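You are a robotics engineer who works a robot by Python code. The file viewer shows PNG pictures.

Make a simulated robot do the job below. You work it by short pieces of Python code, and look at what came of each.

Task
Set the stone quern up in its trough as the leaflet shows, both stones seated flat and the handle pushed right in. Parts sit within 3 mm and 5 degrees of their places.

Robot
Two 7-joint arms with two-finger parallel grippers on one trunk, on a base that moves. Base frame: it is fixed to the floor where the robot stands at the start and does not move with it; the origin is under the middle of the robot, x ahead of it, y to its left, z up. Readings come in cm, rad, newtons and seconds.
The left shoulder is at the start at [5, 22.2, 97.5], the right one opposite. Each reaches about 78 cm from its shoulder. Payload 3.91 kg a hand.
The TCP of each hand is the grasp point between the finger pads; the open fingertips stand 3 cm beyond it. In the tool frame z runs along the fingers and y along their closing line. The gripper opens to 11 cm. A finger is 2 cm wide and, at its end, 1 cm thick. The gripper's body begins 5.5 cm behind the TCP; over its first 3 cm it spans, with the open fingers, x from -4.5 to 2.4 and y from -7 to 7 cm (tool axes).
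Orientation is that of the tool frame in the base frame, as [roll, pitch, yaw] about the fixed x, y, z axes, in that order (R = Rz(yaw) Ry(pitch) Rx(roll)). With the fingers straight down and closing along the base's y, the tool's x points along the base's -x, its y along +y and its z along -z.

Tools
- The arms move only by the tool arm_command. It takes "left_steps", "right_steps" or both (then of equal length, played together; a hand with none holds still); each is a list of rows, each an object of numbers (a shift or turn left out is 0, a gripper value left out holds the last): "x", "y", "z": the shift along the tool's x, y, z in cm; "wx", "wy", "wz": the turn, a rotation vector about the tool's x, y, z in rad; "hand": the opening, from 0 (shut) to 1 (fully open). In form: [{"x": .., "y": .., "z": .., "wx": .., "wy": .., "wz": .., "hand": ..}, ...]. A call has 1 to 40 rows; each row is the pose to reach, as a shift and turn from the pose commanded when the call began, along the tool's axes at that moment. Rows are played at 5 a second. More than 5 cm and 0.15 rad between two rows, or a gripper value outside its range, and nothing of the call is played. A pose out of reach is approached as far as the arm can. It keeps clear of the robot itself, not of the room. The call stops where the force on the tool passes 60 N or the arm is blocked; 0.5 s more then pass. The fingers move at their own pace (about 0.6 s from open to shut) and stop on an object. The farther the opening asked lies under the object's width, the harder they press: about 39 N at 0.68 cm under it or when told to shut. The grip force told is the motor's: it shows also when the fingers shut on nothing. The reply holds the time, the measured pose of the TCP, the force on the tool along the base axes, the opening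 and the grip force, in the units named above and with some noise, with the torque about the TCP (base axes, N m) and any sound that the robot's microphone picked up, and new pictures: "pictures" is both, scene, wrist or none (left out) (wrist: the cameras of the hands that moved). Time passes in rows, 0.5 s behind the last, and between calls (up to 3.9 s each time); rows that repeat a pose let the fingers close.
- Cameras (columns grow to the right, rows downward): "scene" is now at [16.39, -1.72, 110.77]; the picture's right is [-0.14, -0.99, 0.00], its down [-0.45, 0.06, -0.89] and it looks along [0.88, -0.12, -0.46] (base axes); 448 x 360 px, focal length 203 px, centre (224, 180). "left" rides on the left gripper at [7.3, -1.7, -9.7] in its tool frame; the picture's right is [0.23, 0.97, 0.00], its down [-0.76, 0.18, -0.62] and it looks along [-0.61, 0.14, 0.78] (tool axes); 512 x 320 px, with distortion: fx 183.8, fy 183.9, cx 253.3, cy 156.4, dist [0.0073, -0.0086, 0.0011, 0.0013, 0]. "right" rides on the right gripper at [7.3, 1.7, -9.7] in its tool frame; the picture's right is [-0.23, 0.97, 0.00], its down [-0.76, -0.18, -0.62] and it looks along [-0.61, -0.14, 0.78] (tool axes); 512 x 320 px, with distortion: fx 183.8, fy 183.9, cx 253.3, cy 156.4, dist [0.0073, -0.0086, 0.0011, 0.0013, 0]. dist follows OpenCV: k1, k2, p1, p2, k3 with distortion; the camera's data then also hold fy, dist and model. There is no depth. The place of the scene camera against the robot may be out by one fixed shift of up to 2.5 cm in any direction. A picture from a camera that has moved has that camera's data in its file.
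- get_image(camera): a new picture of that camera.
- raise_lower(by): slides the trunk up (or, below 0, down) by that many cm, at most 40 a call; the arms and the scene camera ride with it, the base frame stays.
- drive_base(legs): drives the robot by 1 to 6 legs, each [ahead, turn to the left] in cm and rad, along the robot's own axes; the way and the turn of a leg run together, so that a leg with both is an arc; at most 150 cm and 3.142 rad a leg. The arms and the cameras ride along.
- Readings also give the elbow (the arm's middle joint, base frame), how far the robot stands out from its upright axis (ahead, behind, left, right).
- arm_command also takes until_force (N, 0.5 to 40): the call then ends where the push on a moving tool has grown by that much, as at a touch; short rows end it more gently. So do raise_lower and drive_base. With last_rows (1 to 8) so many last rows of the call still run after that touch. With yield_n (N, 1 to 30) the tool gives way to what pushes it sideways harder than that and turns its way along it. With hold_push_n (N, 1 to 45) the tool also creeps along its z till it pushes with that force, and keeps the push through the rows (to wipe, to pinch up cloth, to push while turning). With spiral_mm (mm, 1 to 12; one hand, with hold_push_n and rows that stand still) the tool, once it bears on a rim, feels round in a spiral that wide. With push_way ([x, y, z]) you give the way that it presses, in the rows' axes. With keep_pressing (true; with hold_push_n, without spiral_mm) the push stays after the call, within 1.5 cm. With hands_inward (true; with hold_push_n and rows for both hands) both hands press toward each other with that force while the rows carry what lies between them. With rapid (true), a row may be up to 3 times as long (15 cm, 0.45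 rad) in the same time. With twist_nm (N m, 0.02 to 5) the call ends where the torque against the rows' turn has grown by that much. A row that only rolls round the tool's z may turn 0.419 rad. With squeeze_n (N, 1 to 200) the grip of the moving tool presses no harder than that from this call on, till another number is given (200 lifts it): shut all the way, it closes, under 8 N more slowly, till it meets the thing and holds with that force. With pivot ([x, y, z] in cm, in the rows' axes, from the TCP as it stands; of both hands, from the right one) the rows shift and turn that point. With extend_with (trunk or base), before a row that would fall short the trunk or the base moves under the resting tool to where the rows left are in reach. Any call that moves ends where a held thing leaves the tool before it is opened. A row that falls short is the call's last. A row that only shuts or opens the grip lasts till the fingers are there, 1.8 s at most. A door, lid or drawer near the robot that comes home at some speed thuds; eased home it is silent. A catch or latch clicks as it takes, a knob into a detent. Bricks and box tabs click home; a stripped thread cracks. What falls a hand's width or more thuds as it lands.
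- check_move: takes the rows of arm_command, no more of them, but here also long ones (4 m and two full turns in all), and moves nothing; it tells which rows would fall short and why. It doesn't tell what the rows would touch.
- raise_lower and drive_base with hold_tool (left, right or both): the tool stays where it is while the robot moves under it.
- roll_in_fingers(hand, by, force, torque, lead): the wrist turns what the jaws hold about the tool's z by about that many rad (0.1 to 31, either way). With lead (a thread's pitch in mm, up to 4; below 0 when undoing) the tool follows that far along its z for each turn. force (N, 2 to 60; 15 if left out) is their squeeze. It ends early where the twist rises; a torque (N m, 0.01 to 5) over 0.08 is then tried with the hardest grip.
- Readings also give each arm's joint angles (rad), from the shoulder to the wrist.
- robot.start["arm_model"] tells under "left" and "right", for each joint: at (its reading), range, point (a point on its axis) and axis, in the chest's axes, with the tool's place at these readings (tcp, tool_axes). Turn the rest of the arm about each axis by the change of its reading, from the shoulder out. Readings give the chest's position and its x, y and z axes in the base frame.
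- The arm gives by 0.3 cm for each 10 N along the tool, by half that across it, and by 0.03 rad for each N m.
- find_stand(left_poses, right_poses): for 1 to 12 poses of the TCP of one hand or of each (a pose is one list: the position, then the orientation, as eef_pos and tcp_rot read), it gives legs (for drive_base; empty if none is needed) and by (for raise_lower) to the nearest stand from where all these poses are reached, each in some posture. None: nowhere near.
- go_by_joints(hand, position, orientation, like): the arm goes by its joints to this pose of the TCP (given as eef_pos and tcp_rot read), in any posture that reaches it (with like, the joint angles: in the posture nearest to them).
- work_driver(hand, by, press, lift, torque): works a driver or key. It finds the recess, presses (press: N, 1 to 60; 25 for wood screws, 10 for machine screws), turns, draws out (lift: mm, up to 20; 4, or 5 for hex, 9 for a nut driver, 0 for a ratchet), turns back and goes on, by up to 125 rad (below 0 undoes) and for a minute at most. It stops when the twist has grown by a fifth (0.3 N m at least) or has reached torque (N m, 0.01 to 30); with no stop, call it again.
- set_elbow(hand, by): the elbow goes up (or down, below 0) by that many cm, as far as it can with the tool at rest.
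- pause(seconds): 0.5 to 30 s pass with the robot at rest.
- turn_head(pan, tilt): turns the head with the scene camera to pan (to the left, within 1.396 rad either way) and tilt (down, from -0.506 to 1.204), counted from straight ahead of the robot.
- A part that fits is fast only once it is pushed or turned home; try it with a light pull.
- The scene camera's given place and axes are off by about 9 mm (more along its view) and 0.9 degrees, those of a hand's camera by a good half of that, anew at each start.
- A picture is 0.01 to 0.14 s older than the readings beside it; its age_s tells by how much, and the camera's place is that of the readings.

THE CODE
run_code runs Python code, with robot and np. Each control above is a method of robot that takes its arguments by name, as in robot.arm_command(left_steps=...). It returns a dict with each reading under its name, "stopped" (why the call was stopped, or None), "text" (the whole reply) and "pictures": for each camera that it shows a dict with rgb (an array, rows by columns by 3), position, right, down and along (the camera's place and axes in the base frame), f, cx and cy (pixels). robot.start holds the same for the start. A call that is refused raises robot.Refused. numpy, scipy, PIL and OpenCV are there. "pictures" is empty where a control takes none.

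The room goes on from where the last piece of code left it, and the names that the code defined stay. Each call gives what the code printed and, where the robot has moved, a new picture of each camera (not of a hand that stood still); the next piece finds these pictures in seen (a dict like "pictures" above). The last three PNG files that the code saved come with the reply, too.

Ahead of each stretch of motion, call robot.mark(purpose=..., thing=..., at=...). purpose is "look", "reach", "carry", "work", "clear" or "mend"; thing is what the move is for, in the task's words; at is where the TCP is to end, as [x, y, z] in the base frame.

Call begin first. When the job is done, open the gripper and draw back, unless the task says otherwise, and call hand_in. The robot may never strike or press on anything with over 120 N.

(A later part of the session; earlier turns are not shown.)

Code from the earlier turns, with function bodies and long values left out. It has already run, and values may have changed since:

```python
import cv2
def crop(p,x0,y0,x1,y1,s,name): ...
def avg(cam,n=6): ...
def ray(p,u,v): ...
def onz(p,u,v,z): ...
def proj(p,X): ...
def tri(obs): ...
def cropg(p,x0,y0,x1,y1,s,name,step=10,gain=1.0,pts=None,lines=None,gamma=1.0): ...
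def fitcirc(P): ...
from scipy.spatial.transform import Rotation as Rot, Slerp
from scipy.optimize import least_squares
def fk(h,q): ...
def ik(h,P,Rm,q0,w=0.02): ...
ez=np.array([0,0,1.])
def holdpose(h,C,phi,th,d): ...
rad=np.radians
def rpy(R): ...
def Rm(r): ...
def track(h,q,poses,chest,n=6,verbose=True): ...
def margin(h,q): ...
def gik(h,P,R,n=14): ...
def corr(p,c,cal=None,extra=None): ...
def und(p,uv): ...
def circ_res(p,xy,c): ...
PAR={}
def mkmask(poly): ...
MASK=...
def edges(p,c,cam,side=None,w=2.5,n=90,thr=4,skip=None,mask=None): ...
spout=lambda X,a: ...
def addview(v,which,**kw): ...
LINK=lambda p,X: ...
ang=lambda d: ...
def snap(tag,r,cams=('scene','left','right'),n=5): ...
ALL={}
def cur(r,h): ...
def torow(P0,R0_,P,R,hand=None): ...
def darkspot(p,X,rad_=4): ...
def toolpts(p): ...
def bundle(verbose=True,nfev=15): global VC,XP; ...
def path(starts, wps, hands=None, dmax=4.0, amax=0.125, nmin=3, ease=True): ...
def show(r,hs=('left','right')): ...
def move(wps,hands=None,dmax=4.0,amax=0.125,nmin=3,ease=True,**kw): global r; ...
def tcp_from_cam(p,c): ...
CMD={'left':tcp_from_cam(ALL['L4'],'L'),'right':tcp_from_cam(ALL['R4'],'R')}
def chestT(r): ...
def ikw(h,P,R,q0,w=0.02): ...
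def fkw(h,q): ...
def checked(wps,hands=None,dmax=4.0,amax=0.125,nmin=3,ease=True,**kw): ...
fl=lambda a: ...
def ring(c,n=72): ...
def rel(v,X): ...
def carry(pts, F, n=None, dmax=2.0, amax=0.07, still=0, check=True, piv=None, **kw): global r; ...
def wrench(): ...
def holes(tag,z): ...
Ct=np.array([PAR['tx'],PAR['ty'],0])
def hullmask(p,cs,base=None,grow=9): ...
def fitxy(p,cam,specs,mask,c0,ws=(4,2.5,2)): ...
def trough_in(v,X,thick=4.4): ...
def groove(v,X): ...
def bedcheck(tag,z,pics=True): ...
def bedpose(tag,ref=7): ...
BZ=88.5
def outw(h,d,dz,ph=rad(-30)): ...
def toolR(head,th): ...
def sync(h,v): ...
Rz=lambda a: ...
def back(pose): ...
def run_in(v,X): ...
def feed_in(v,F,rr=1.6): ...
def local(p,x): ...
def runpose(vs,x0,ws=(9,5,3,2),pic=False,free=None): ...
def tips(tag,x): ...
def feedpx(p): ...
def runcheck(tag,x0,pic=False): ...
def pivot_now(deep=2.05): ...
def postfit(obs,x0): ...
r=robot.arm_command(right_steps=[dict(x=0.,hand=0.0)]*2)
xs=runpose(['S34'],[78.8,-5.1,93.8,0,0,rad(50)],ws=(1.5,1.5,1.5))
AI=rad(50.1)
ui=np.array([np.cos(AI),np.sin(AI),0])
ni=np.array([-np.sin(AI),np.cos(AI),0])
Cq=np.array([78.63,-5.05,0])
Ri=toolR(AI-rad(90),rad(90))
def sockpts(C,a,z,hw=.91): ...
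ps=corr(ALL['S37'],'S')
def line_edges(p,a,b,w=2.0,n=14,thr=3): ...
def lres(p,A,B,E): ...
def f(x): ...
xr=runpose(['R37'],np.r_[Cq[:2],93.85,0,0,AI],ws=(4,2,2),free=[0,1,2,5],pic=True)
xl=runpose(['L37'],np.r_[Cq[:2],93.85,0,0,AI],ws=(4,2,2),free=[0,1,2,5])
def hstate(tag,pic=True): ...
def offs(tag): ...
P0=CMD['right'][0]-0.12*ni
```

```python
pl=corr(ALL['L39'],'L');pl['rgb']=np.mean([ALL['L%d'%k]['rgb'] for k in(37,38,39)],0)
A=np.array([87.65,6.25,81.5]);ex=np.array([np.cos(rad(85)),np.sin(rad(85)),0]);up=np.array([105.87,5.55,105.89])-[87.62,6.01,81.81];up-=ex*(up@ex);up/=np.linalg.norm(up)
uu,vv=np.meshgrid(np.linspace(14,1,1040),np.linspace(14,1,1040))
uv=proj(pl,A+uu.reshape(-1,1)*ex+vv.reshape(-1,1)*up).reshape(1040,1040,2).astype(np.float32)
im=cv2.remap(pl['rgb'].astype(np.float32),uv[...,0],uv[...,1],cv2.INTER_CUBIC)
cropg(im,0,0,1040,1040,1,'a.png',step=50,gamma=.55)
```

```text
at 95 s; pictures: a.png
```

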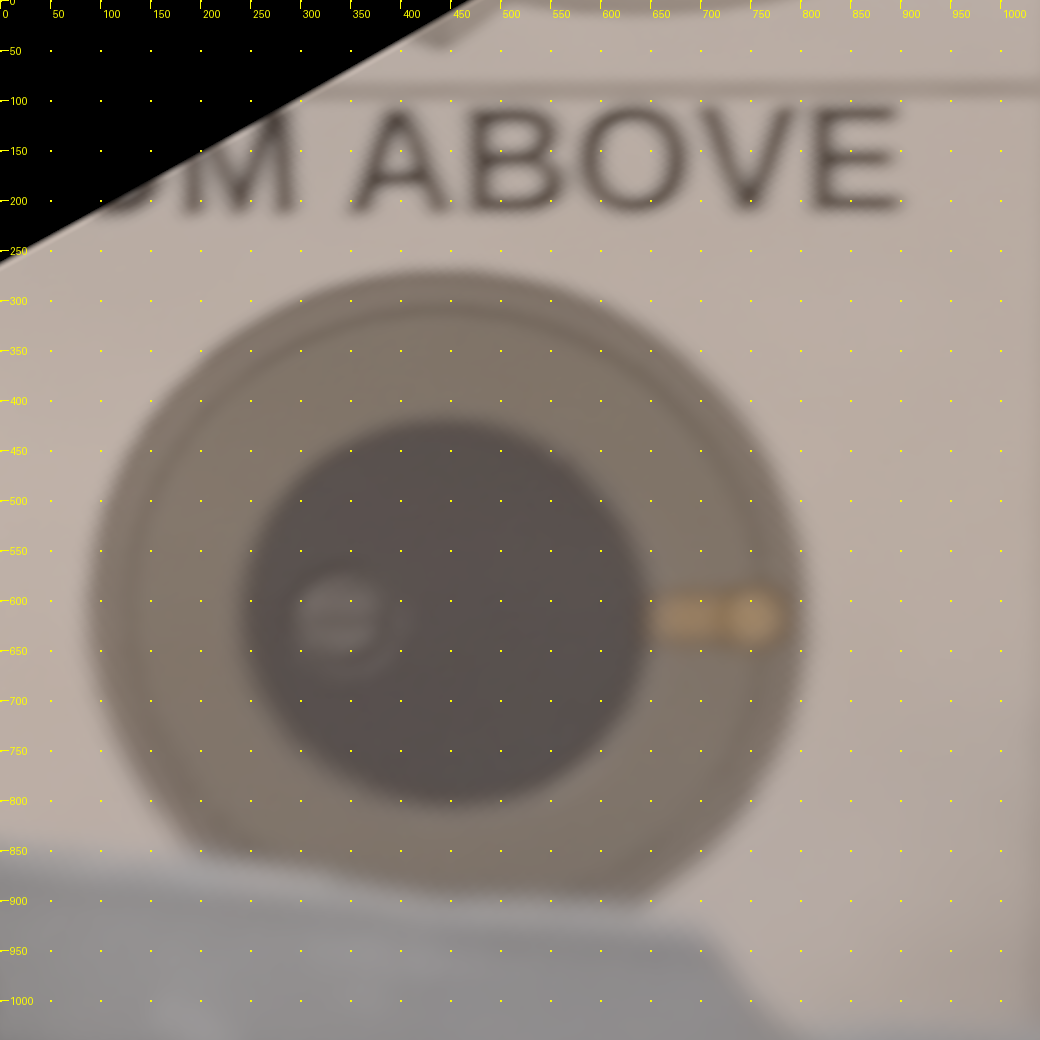

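```python
P0=CMD['right'][0].copy()
checked({'right':[(P0+3.1*ui-0.03*ni,Ri)]},dmax=.35,until_force=14)
hstate(40);offs(40)
```

```text
right 10 rows; err [-0.52 -0.53  0.15] [-0.61  0.13  0.02]
t 97.9 stopped: stopped in row 10 (right hand): the force on the tool changed by as much as was asked; the commanded pose now lies on the row's line, as far along as the tool got
  right [71.22, -13.57, 98.17] [3.132, -0.005, -0.696] F [-1.9, -4.8, 2.5] M [-0.09, 0.02, -0.07] w 2.18 38.6 q [ 2.    0.61 -1.85  1.85 -1.25  1.46  1.84] el [58.01, -38.73, 119.65]
   ["right joints allow a turn about the tool's z of: [1.222, -4.887]", 'robot x, y, heading: [29.94, 0.11, -0.027]', 'chest position: [30.05, 0.1, 109.8]', "stopped in row 10 (right hand): the force on the tool changed by as much as was asked; the commanded pose now lies on the row's line, as far along as the tool got"]
tcp u,n,z -11.28 0.24 98.04 foot u -11.33 F [-4.9  -1.62  2.5 ] M [-0.04  0.08 -0.07] rot [-0.37  0.43 -0.  ]
['L40'] [78.68 -5.   93.89] tilt/yaw [ 0.    0.   50.61] res 0.08 [37, 51, 60]
['S40'] [78.9  -4.99 93.79] tilt/yaw [ 0.18 -0.07 50.63] res 0.10 [91, 67, 60]
['R40'] [78.54 -4.9  93.73] tilt/yaw [ 0.    0.   50.16] res 0.23 [65, 39, 60]
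tcp rel runner -11.342251047155166 0.07011053219701058 4.30933576707352
R: n offset if level [-0.04 -0.02]
at 98 s; pictures: scene, right, a.png, c.png
```

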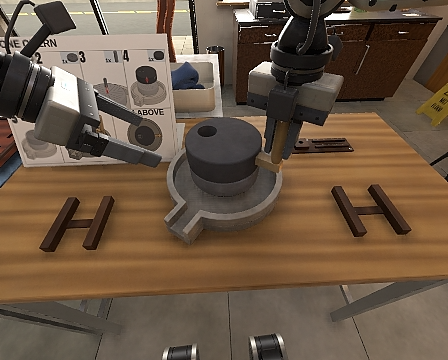

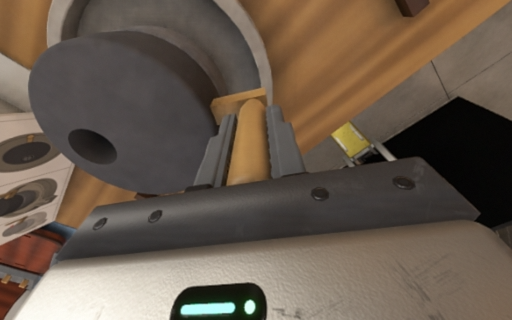

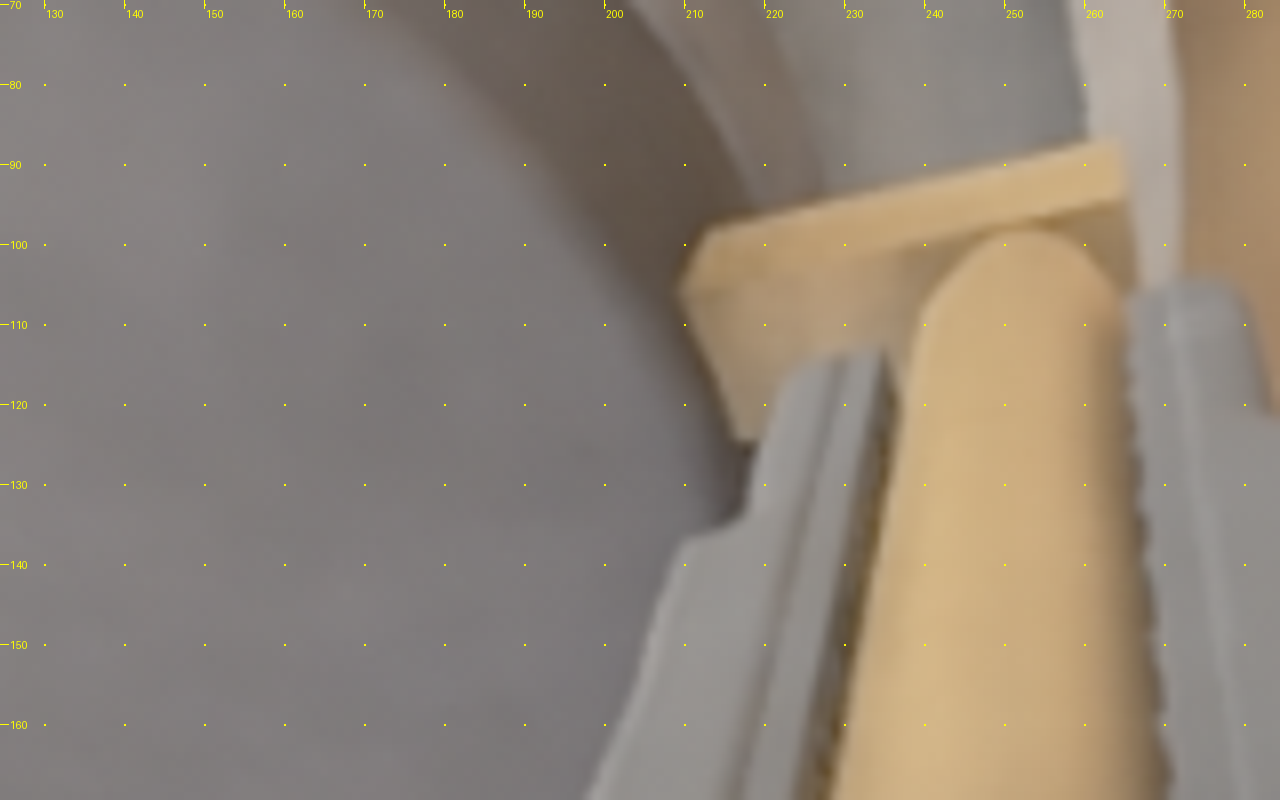

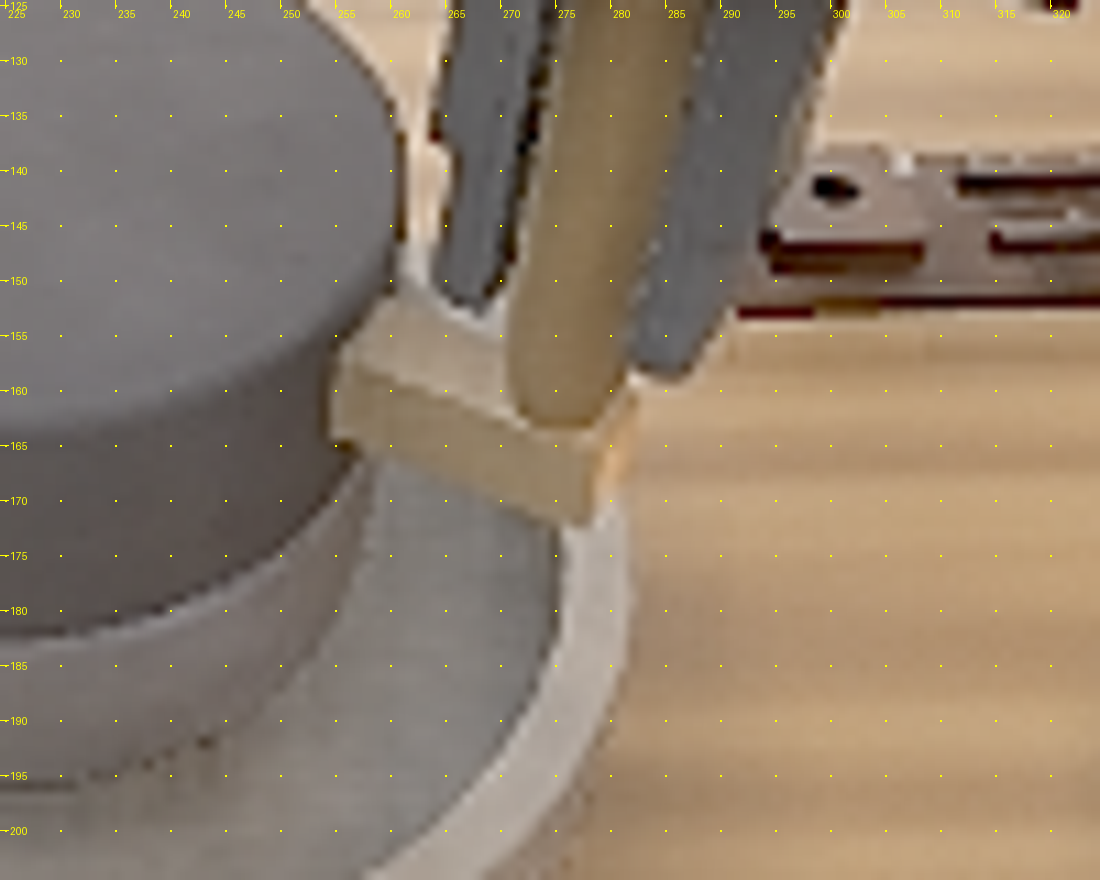

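```python
CMD['right']=(tcp_from_cam(ALL['R40'],'R')[0],Ri);P0=CMD['right'][0].copy()
rows=[torow(P0,Ri,P0-d*ui,Ri) for d in(.2,.4,.5,.5,.5)]
r=robot.arm_command(right_steps=rows);show(r,['right']);CMD['right']=(P0-.5*ui,Ri)
hstate(41);offs(41)
def mouth(tag): 
    E=line_edges(ALL['R%d'%tag],(210.5,109),(215,120.5),w=5,n=10);return E.mean(0)
print(mouth(40),mouth(41))
```

```text
t 99.1 stopped: None
  right [71.02, -13.74, 98.14] [-3.138, -0.001, -0.695] F [0.8, -0.1, -0.9] M [-0.03, -0.01, 0.01] w 2.18 39.1 q [ 2.    0.63 -1.85  1.87 -1.25  1.46  1.84] el [57.11, -39.04, 119.69]
   ["right joints allow a turn about the tool's z of: [1.222, -4.887]", 'robot x, y, heading: [29.94, 0.1, -0.029]', 'chest position: [30.08, 0.13, 109.8]']
tcp u,n,z -11.51 0.28 98.02 foot u -11.50 F [ 0.44 -0.68 -0.9 ] M [-0.03  0.02  0.01] rot [-0.12 -0.1   0.1 ]
['L41'] [78.68 -5.   93.89] tilt/yaw [ 0.   0.  50.6] res 0.10 [36, 52, 60]
['S41'] [78.87 -5.   93.81] tilt/yaw [ 0.23 -0.03 50.71] res 0.10 [93, 67, 60]
['R41'] [78.58 -4.76 93.68] tilt/yaw [ 0.    0.   50.16] res 0.26 [68, 41, 60]
tcp rel runner -11.707377978372573 0.05205983505763814 4.333584784768462
R: n offset if level [0.05 0.  ]
[213.08 114.62] [209.99 115.83]
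at 99 s; pictures: scene, a.png, c.png
```

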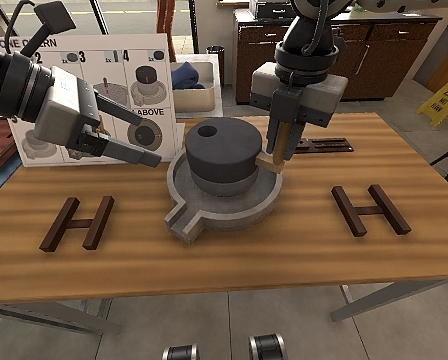

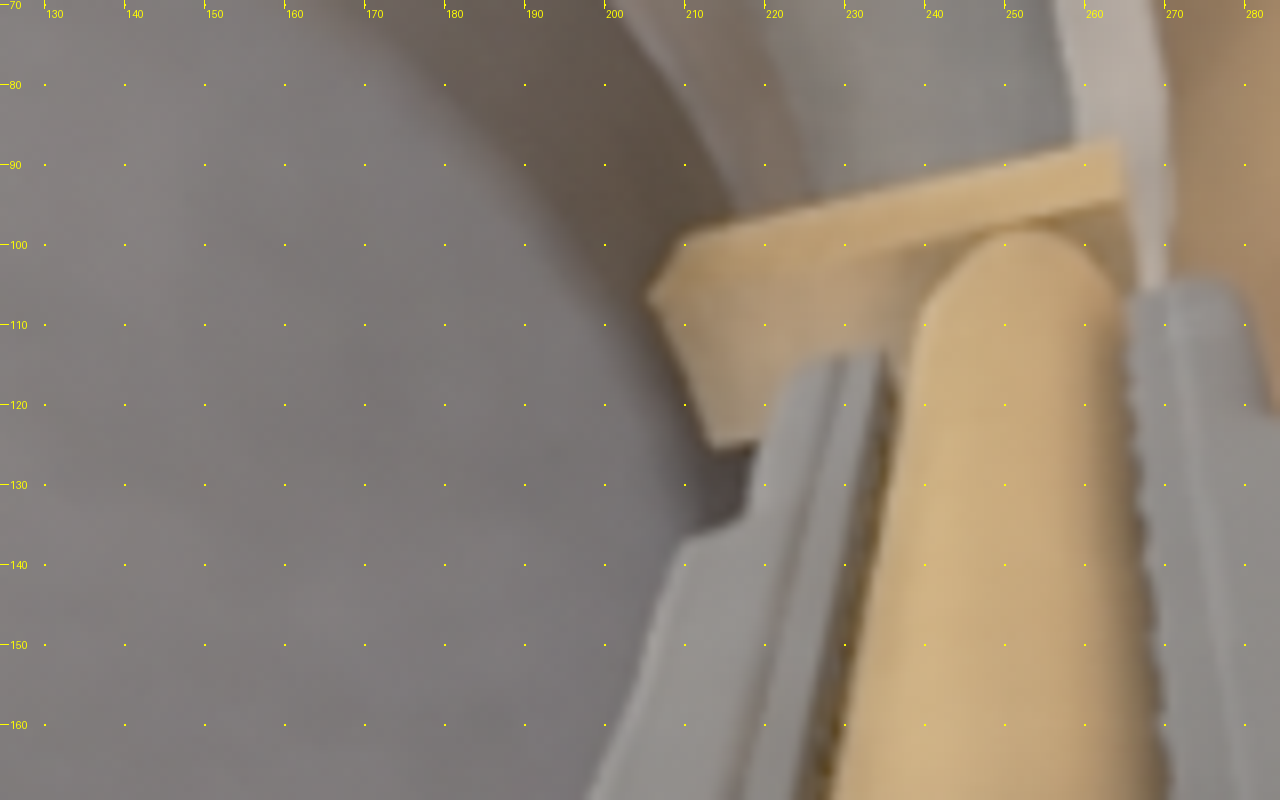

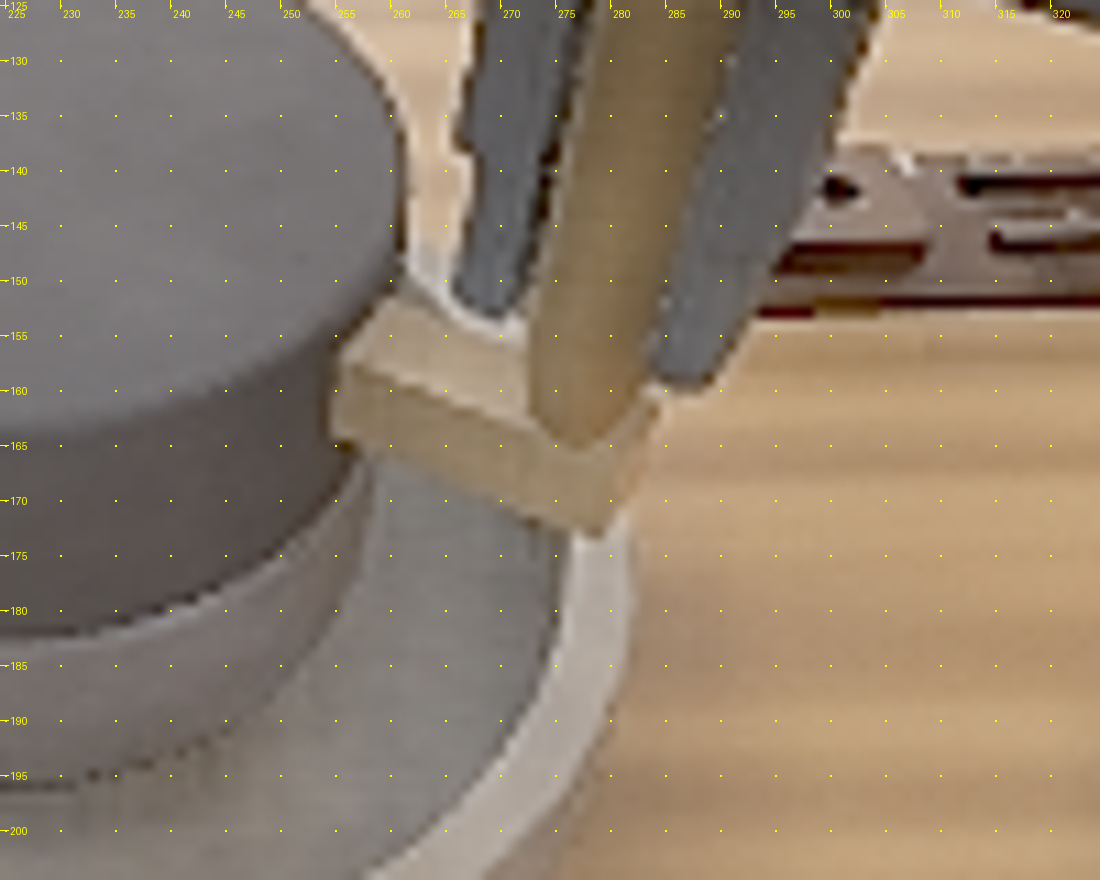

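```python
P0=CMD['right'][0].copy()
checked({'right':[(P0+1.8*ui,Ri)]},dmax=.22,until_force=24)
hstate(42);offs(42);print(mouth(40),mouth(42))
```

```text
right 9 rows; err [-0.75 -0.86  0.2 ] [-1.27  0.76  0.02]
t 101.5 stopped: stopped in row 9 (right hand): the force on the tool changed by as much as was asked; the commanded pose now lies on the row's line, as far along as the tool got
  right [71.29, -13.42, 98.24] [3.116, -0.004, -0.696] F [-5.4, -5.0, 0.7] M [0.04, -0.07, -0.01] w 2.18 38.8 q [ 1.99  0.59 -1.85  1.83 -1.24  1.48  1.83] el [57.74, -38.04, 119.84]
   ["right joints allow a turn about the tool's z of: [1.222, -4.887]", 'robot x, y, heading: [29.95, 0.11, -0.027]', 'chest position: [30.05, 0.1, 109.8]', "stopped in row 9 (right hand): the force on the tool changed by as much as was asked; the commanded pose now lies on the row's line, as far along as the tool got"]
tcp u,n,z -10.90 0.19 98.16 foot u -11.06 F [-7.3   0.94  0.7 ] M [-0.03 -0.08 -0.01] rot [-0.29  1.46 -0.08]
['L42'] [78.8  -4.97 93.88] tilt/yaw [ 0.    0.   50.76] res 0.09 [35, 52, 60]
['S42'] [78.93 -4.96 93.83] tilt/yaw [ 0.35 -0.04 51.14] res 0.11 [87, 66, 60]
['R42'] [78.75 -4.73 93.72] tilt/yaw [ 0.    0.   50.16] res 0.23 [69, 39, 60]
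tcp rel runner -11.227651526261857 0.07284112445393666 4.445924538145931
R: n offset if level [ 0.03 -0.01]
[213.08 114.62] [213.29 114.54]
at 102 s; pictures: scene, right, a.png, c.png
```

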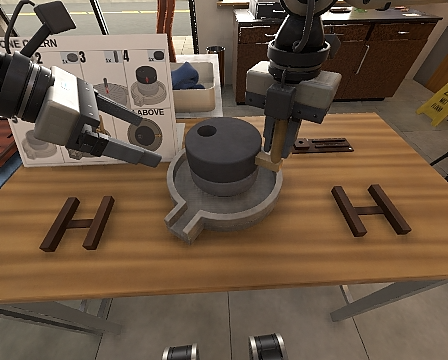

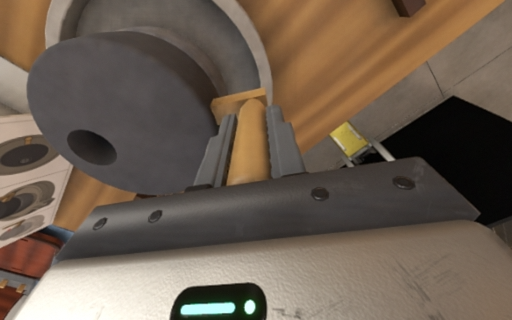

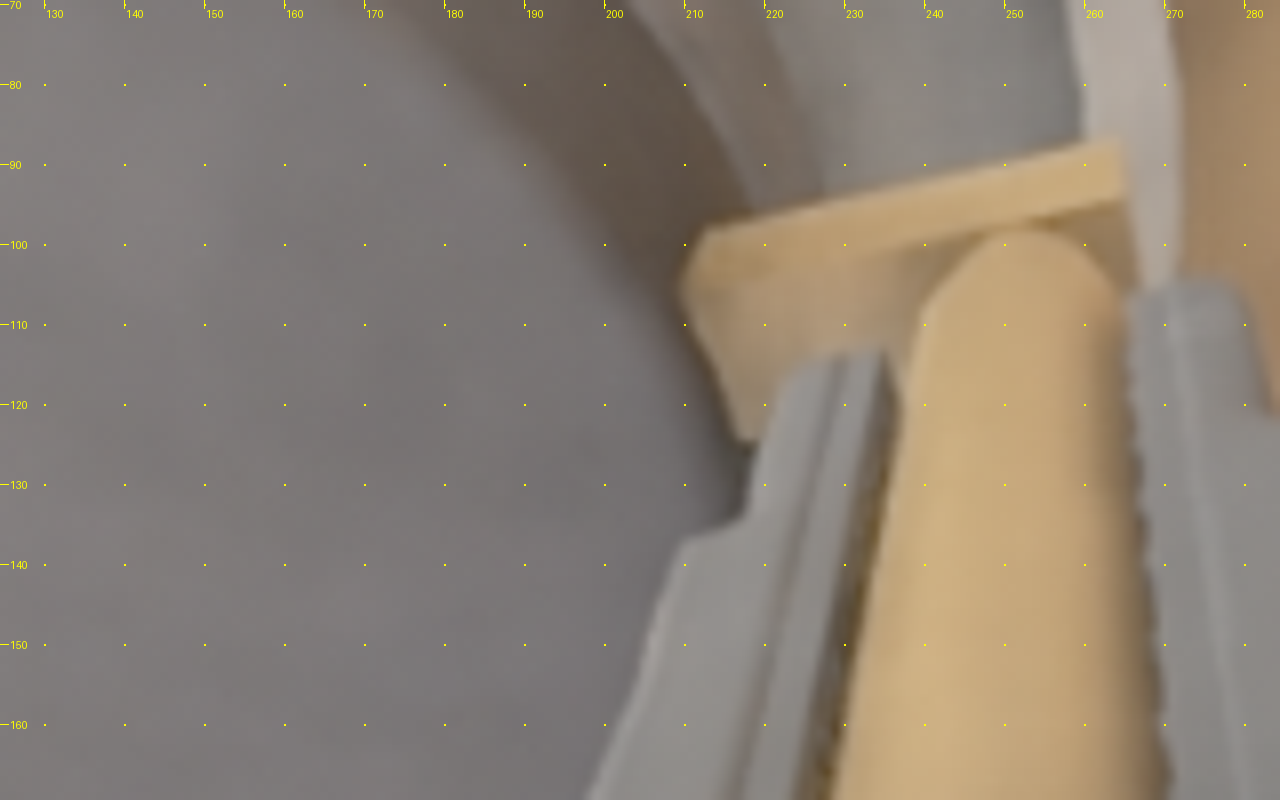

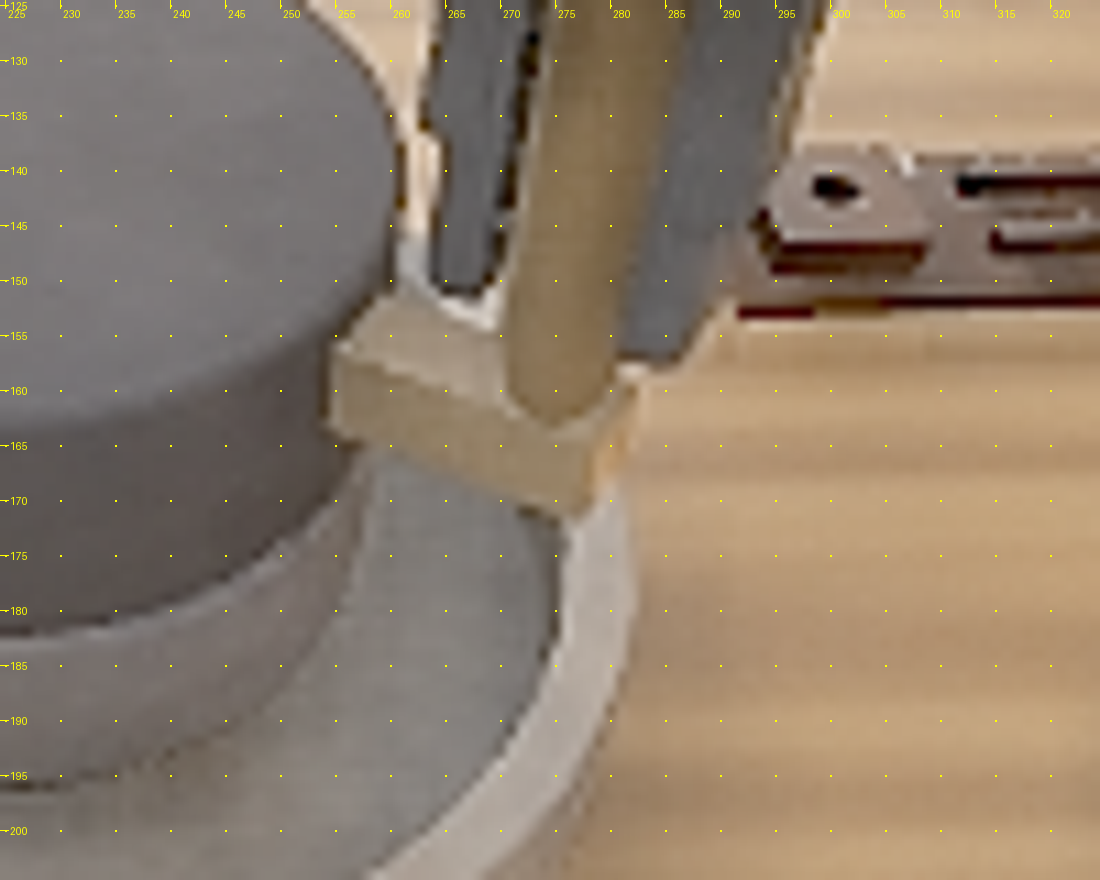

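```python
def allparts(v,extra=None,pic=False):
    c=v[0];p=corr(ALL[v],c);base=MASK.get(c)
    if extra is not None: base=extra if base is None else base|extra
    x=runpose([v],[78.75,-5.0,93.82,0,0,AI],ws=(3,2,2) if c!='S' else (1.5,1.5),free=[0,1,5])
    mk=hullmask(p,[(x[0],x[1],x[2],7.9),(x[0],x[1],BZ-4.4,7.9)],base)
    ct,e,E=fitxy(p,c,[(PAR['tz'],PAR['tro'],None,spout),(PAR['tz'],PAR['tri'],None,spout)],mk,Ct)
    mk2=hullmask(p,[(x[0],x[1],x[2],7.8),(x[0],x[1],BZ,7.8)],base,grow=7)
    try: cb,e2,E2=fitxy(p,c,[(BZ-(PAR['bz']-PAR['bzb']),7.74,'near',None)],mk2,x,ws=(2.5,2))
    except Exception: cb,e2,E2=np.full(2,np.nan),0,np.zeros((0,2))
    print(v,'trough',ct,len(E),'runner off',x[:2]-ct,'u %.2f n %.2f'%((x[:2]-ct)@ui[:2],(x[:2]-ct)@ni[:2]),'bed off',cb-ct,len(E2))
for v in('S34','S39','S40','S42','L34','L39','L40','L42','R33','R37','R39','R40','R42'): allparts(v)
```

```text
['S34'] [78.77 -5.09 93.82] tilt/yaw [ 0.    0.   50.38] res 0.12 [96, 66, 60]
S34 trough [78.84 -5.1 ] 202 runner off [-0.07  0.01] u -0.04 n 0.06 bed off [-0.21 -0.06] 65
['S39'] [78.79 -5.07 93.82] tilt/yaw [ 0.    0.   50.36] res 0.11 [96, 66, 60]
S39 trough [78.84 -5.09] 187 runner off [-0.05  0.03] u -0.01 n 0.06 bed off [-0.22 -0.08] 64
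['S40'] [78.87 -4.98 93.82] tilt/yaw [ 0.    0.   50.41] res 0.10 [91, 68, 60]
S40 trough [78.85 -5.08] 184 runner off [0.02 0.11] u 0.10 n 0.05 bed off [-0.22 -0.08] 65
['S42'] [78.94 -4.94 93.82] tilt/yaw [ 0.    0.   50.57] res 0.11 [86, 67, 60]
S42 trough [78.85 -5.09] 189 runner off [0.1  0.15] u 0.18 n 0.02 bed off [-0.21 -0.05] 65
['L34'] [78.5  -5.16 93.82] tilt/yaw [ 0.    0.   49.56] res 0.19 [37, 51, 60]
L34 trough [78.61 -5.15] 178 runner off [-0.11 -0.01] u -0.08 n 0.07 bed off [-0.01  0.14] 25
['L39'] [78.58 -5.13 93.82] tilt/yaw [ 0.    0.   49.94] res 0.16 [37, 52, 60]
L39 trough [78.67 -5.16] 178 runner off [-0.08  0.03] u -0.03 n 0.09 bed off [0.01 0.15] 24
['L40'] [78.68 -5.03 93.82] tilt/yaw [ 0.    0.   50.01] res 0.13 [37, 51, 60]
L40 trough [78.68 -5.15] 176 runner off [-0.    0.12] u 0.09 n 0.08 bed off [-0.02  0.14] 23
['L42'] [78.79 -4.99 93.82] tilt/yaw [ 0.    0.   50.24] res 0.13 [35, 52, 60]
L42 trough [78.69 -5.15] 177 runner off [0.1  0.16] u 0.19 n 0.03 bed off [0.05 0.24] 25
['R33'] [78.43 -5.01 93.82] tilt/yaw [ 0.   0.  50.2] res 0.15 [43, 55, 24]
R33 trough [78.54 -5.01] 185 runner off [-0.11  0.  ] u -0.07 n 0.08 bed off [-0.07 -0.08] 50
['R37'] [78.36 -4.88 93.82] tilt/yaw [ 0.    0.   49.41] res 0.18 [36, 37, 60]
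R37 trough [78.45 -4.83] 112 runner off [-0.08 -0.06] u -0.10 n 0.03 bed off [-0.09 -0.1 ] 21
['R39'] [78.38 -4.86 93.82] tilt/yaw [ 0.    0.   49.52] res 0.26 [77, 45, 60]
R39 trough [78.47 -4.87] 87 runner off [-0.09  0.01] u -0.05 n 0.08 bed off [-0.04 -0.07] 21
['R40'] [78.46 -4.96 93.82] tilt/yaw [ 0.    0.   49.19] res 0.22 [65, 37, 60]
R40 trough [78.52 -4.99] 81 runner off [-0.06  0.03] u -0.01 n 0.06 bed off [-0.02 -0.09] 27
['R42'] [78.66 -4.8  93.82] tilt/yaw [ 0.    0.   49.07] res 0.25 [70, 37, 60]
R42 trough [78.59 -4.86] 82 runner off [0.07 0.07] u 0.10 n -0.01 bed off [-0.   -0.07] 23
at 102 s; pictures: none, as the robot has not moved
```

```python
CMD['right']=(tcp_from_cam(ALL['R42'],'R')[0],Ri);P0=CMD['right'][0].copy()
Pe=P0-7*ui+[0,0,12.5]
robot.mark(purpose='clear',thing='handle',at=fl(Pe))
r=robot.arm_command(right_steps=[dict(x=0.,hand=0.42)]);show(r,['right'])
assert r['right_gripper_width']>4
snap(43,r,('right',),n=4)
Pl,Rl=CMD['left']
checked({'right':[(P0-.3*ui+[0,0,9.5],Ri),(Pe,Ri)],'left':[(Pl+[-2,3,1.5],Rl),(Pl+[-3.5,5.5,3],Rl)]},dmax=2.5)
snap(44,r,n=6)
for v in('S44','L44','R44'): allparts(v)
xs=runpose(['S44'],xs,ws=(1.5,1.5));xr2=runpose(['R44'],np.r_[78.7,-4.9,93.8,0,0,AI],ws=(3,2,2),free=[0,1,2,5])
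def handle_lines(x):
    c=np.r_[x[:2],x[2]-2.07];L=[]
    for i in(-1,1):
        L.append(np.array([c-d*ui+i*.9*ni+j*.9*ez for d,j in[(7.75,1),(12.65,1),(12.65,-1),(7.75,-1)]]))
    pc=c-11.4*ui;L.append(ring((pc[0],pc[1],pc[2]+10.1,1.1)));return L
p=corr(ALL['S44'],'S');cropg(p,150,95,320,250,7,'a.png',gamma=.6,step=0,lines=[proj(p,l) for l in handle_lines(xs)])
p=corr(ALL['R44'],'R');cropg(p,30,20,280,190,5,'b.png',gamma=.6,step=0,lines=[proj(p,l) for l in handle_lines(xr2)])
cropg(ALL['L44'],150,0,350,180,5,'c.png',gamma=.6,step=0)
```

```text
t 102.7 stopped: None
  right [71.28, -13.43, 98.23] [3.118, -0.003, -0.695] F [0.2, 0.5, 0.8] M [-0.02, 0.01, 0.0] w 4.67 0.0 q [ 1.99  0.6  -1.85  1.83 -1.24  1.48  1.83] el [57.78, -38.03, 119.68]
   ["right joints allow a turn about the tool's z of: [1.222, -4.887]", 'robot x, y, heading: [29.94, 0.1, -0.029]', 'chest position: [30.08, 0.13, 109.8]']
right 8 rows; err [0.16 0.29 0.18] [-1.15  0.73  0.08]
left 8 rows; err [-0.03 -0.04 -0.24] [ 0.02 -0.16  0.24]
t 104.9 stopped: None
  right [67.16, -18.37, 110.84] [3.118, -0.003, -0.695] F [0.7, 0.1, 1.1] M [0.02, -0.02, 0.02] w 4.67 0.1 q [ 2.22  0.76 -1.69  1.84 -1.03  1.78  1.77] el [52.29, -41.96, 123.49]
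  left [69.48, 15.7, 103.52] [3.141, -0.802, -1.217] F [0.1, 0.8, 1.0] M [0.02, 0.01, -0.01] w 11.0 0.1 q [ 2.16  1.29 -1.97  2.19 -1.04  0.87 -0.41] el [45.32, 49.9, 114.82]
   ["left joints allow a turn about the tool's z of: [2.618, -3.491]", "right joints allow a turn about the tool's z of: [1.571, -4.887]", 'robot x, y, heading: [29.94, 0.1, -0.029]', 'chest position: [30.08, 0.13, 109.8]']
['S44'] [78.95 -4.96 93.82] tilt/yaw [ 0.    0.   50.31] res 0.11 [88, 68, 60]
S44 trough [78.85 -5.1 ] 188 runner off [0.1  0.14] u 0.17 n 0.01 bed off [-0.2  -0.04] 65
['L44'] [78.86 -5.06 93.82] tilt/yaw [ 0.    0.   50.53] res 0.11 [11, 61, 21]
L44 trough [78.74 -5.16] 191 runner off [0.11 0.1 ] u 0.15 n -0.02 bed off [-0.03  0.26] 24
['R44'] [78.62 -4.84 93.82] tilt/yaw [ 0.    0.   49.62] res 0.21 [79, 40, 60]
R44 trough [78.57 -4.93] 148 runner off [0.04 0.09] u 0.09 n 0.02 bed off [-0.01 -0.05] 30
['S44'] [78.98 -4.98 93.78] tilt/yaw [ 0.2  -0.22 50.6 ] res 0.10 [88, 67, 60]
['R44'] [78.7  -4.75 93.67] tilt/yaw [ 0.   0.  50.2] res 0.15 [79, 40, 60]
at 105 s; pictures: scene, right, left, a.png, b.png, c.png
```

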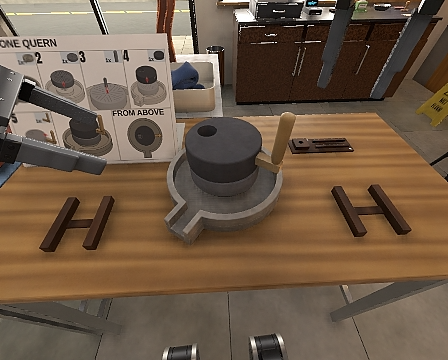

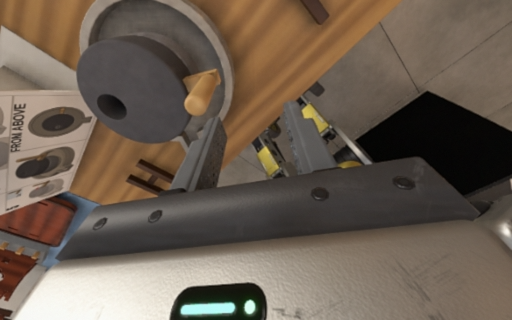

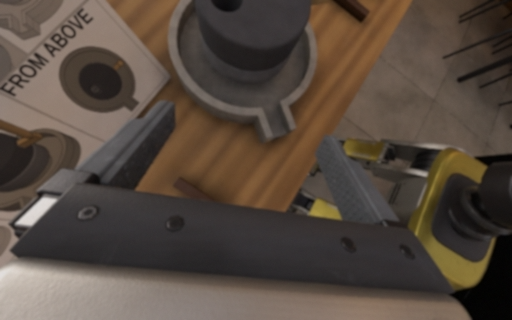

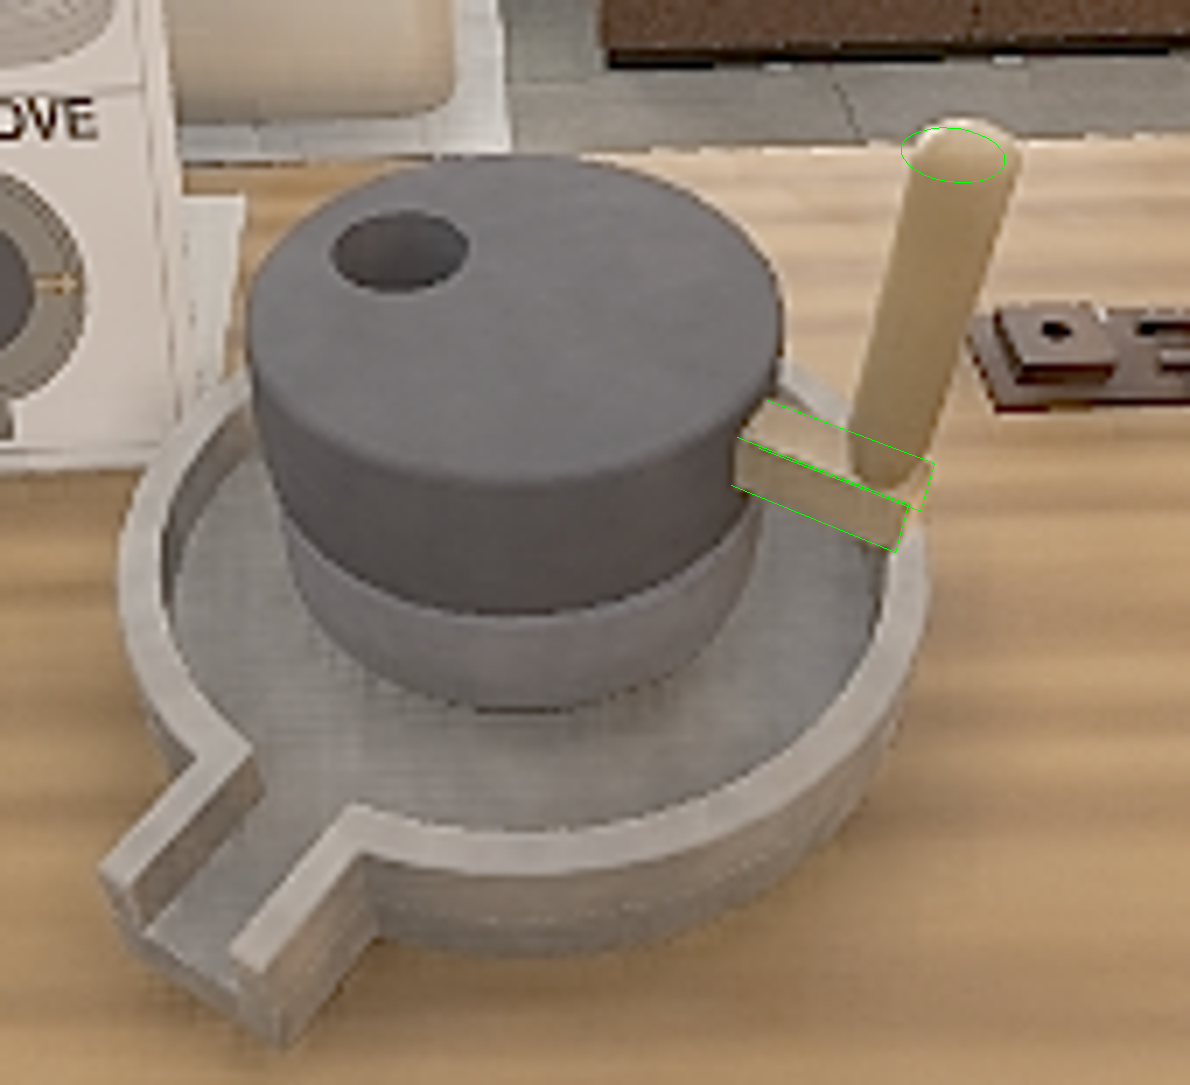

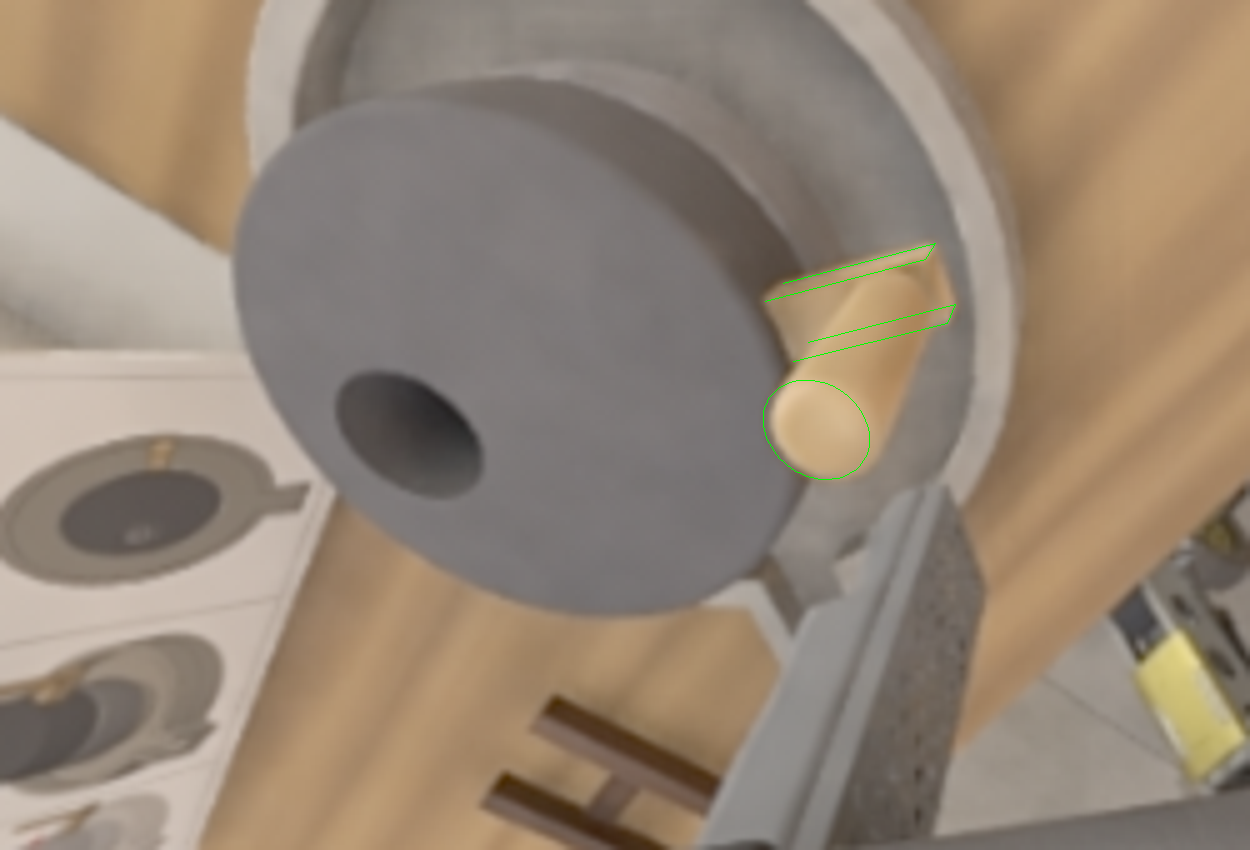

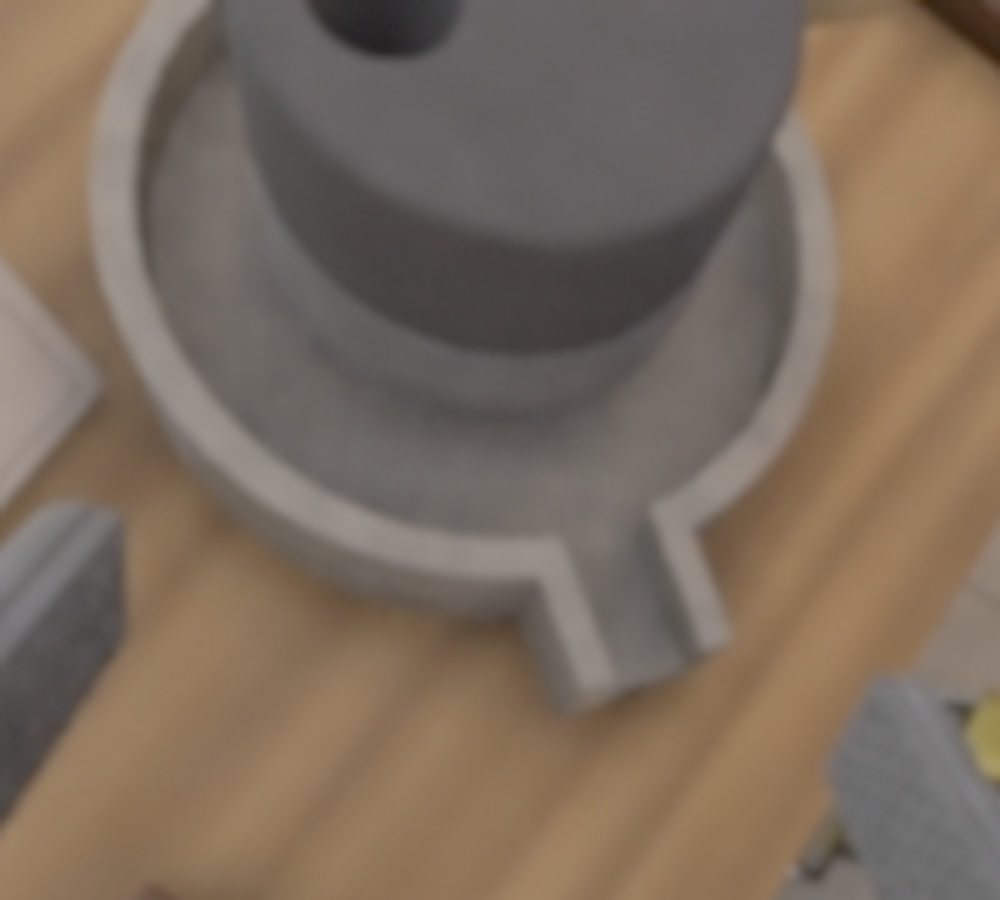

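```python
for t in(42,43):
    a=line_edges(ALL['R%d'%t],(210.5,109),(212.5,114),w=4,n=8).mean(0);b=line_edges(ALL['R%d'%t],(265,95),(266,103),w=4,n=8).mean(0);print(t,a,b,np.linalg.norm(a-b))
im=np.concatenate([ALL['R%d'%t]['rgb'][75:135,195:290] for t in(42,43)],0);cropg(im,0,0,95,120,9,'a.png',gamma=.6)
```

```text
42 [211.82 111.37] [266.31  98.9 ] 55.89811987237784
43 [212.57 111.07] [267.43  98.76] 56.215945437344445
at 105 s; pictures: a.png
```

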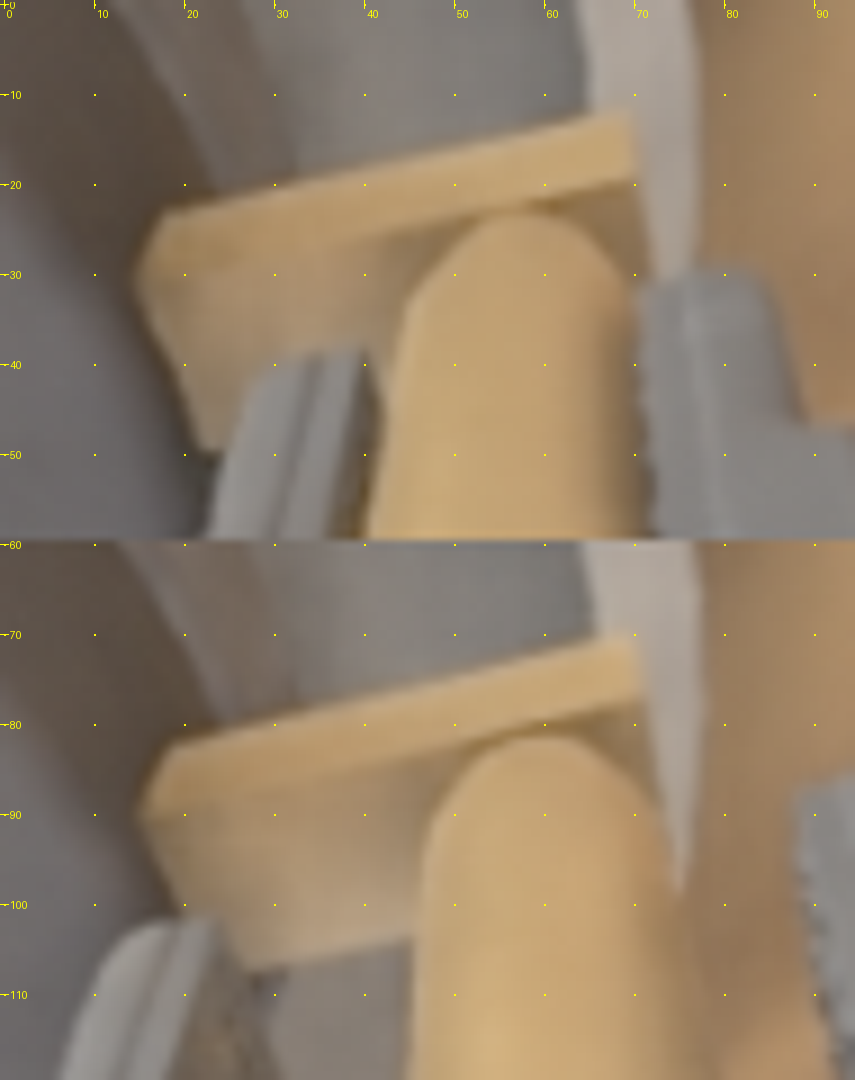

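Request:
hand_in()

```text
Handed in.
```

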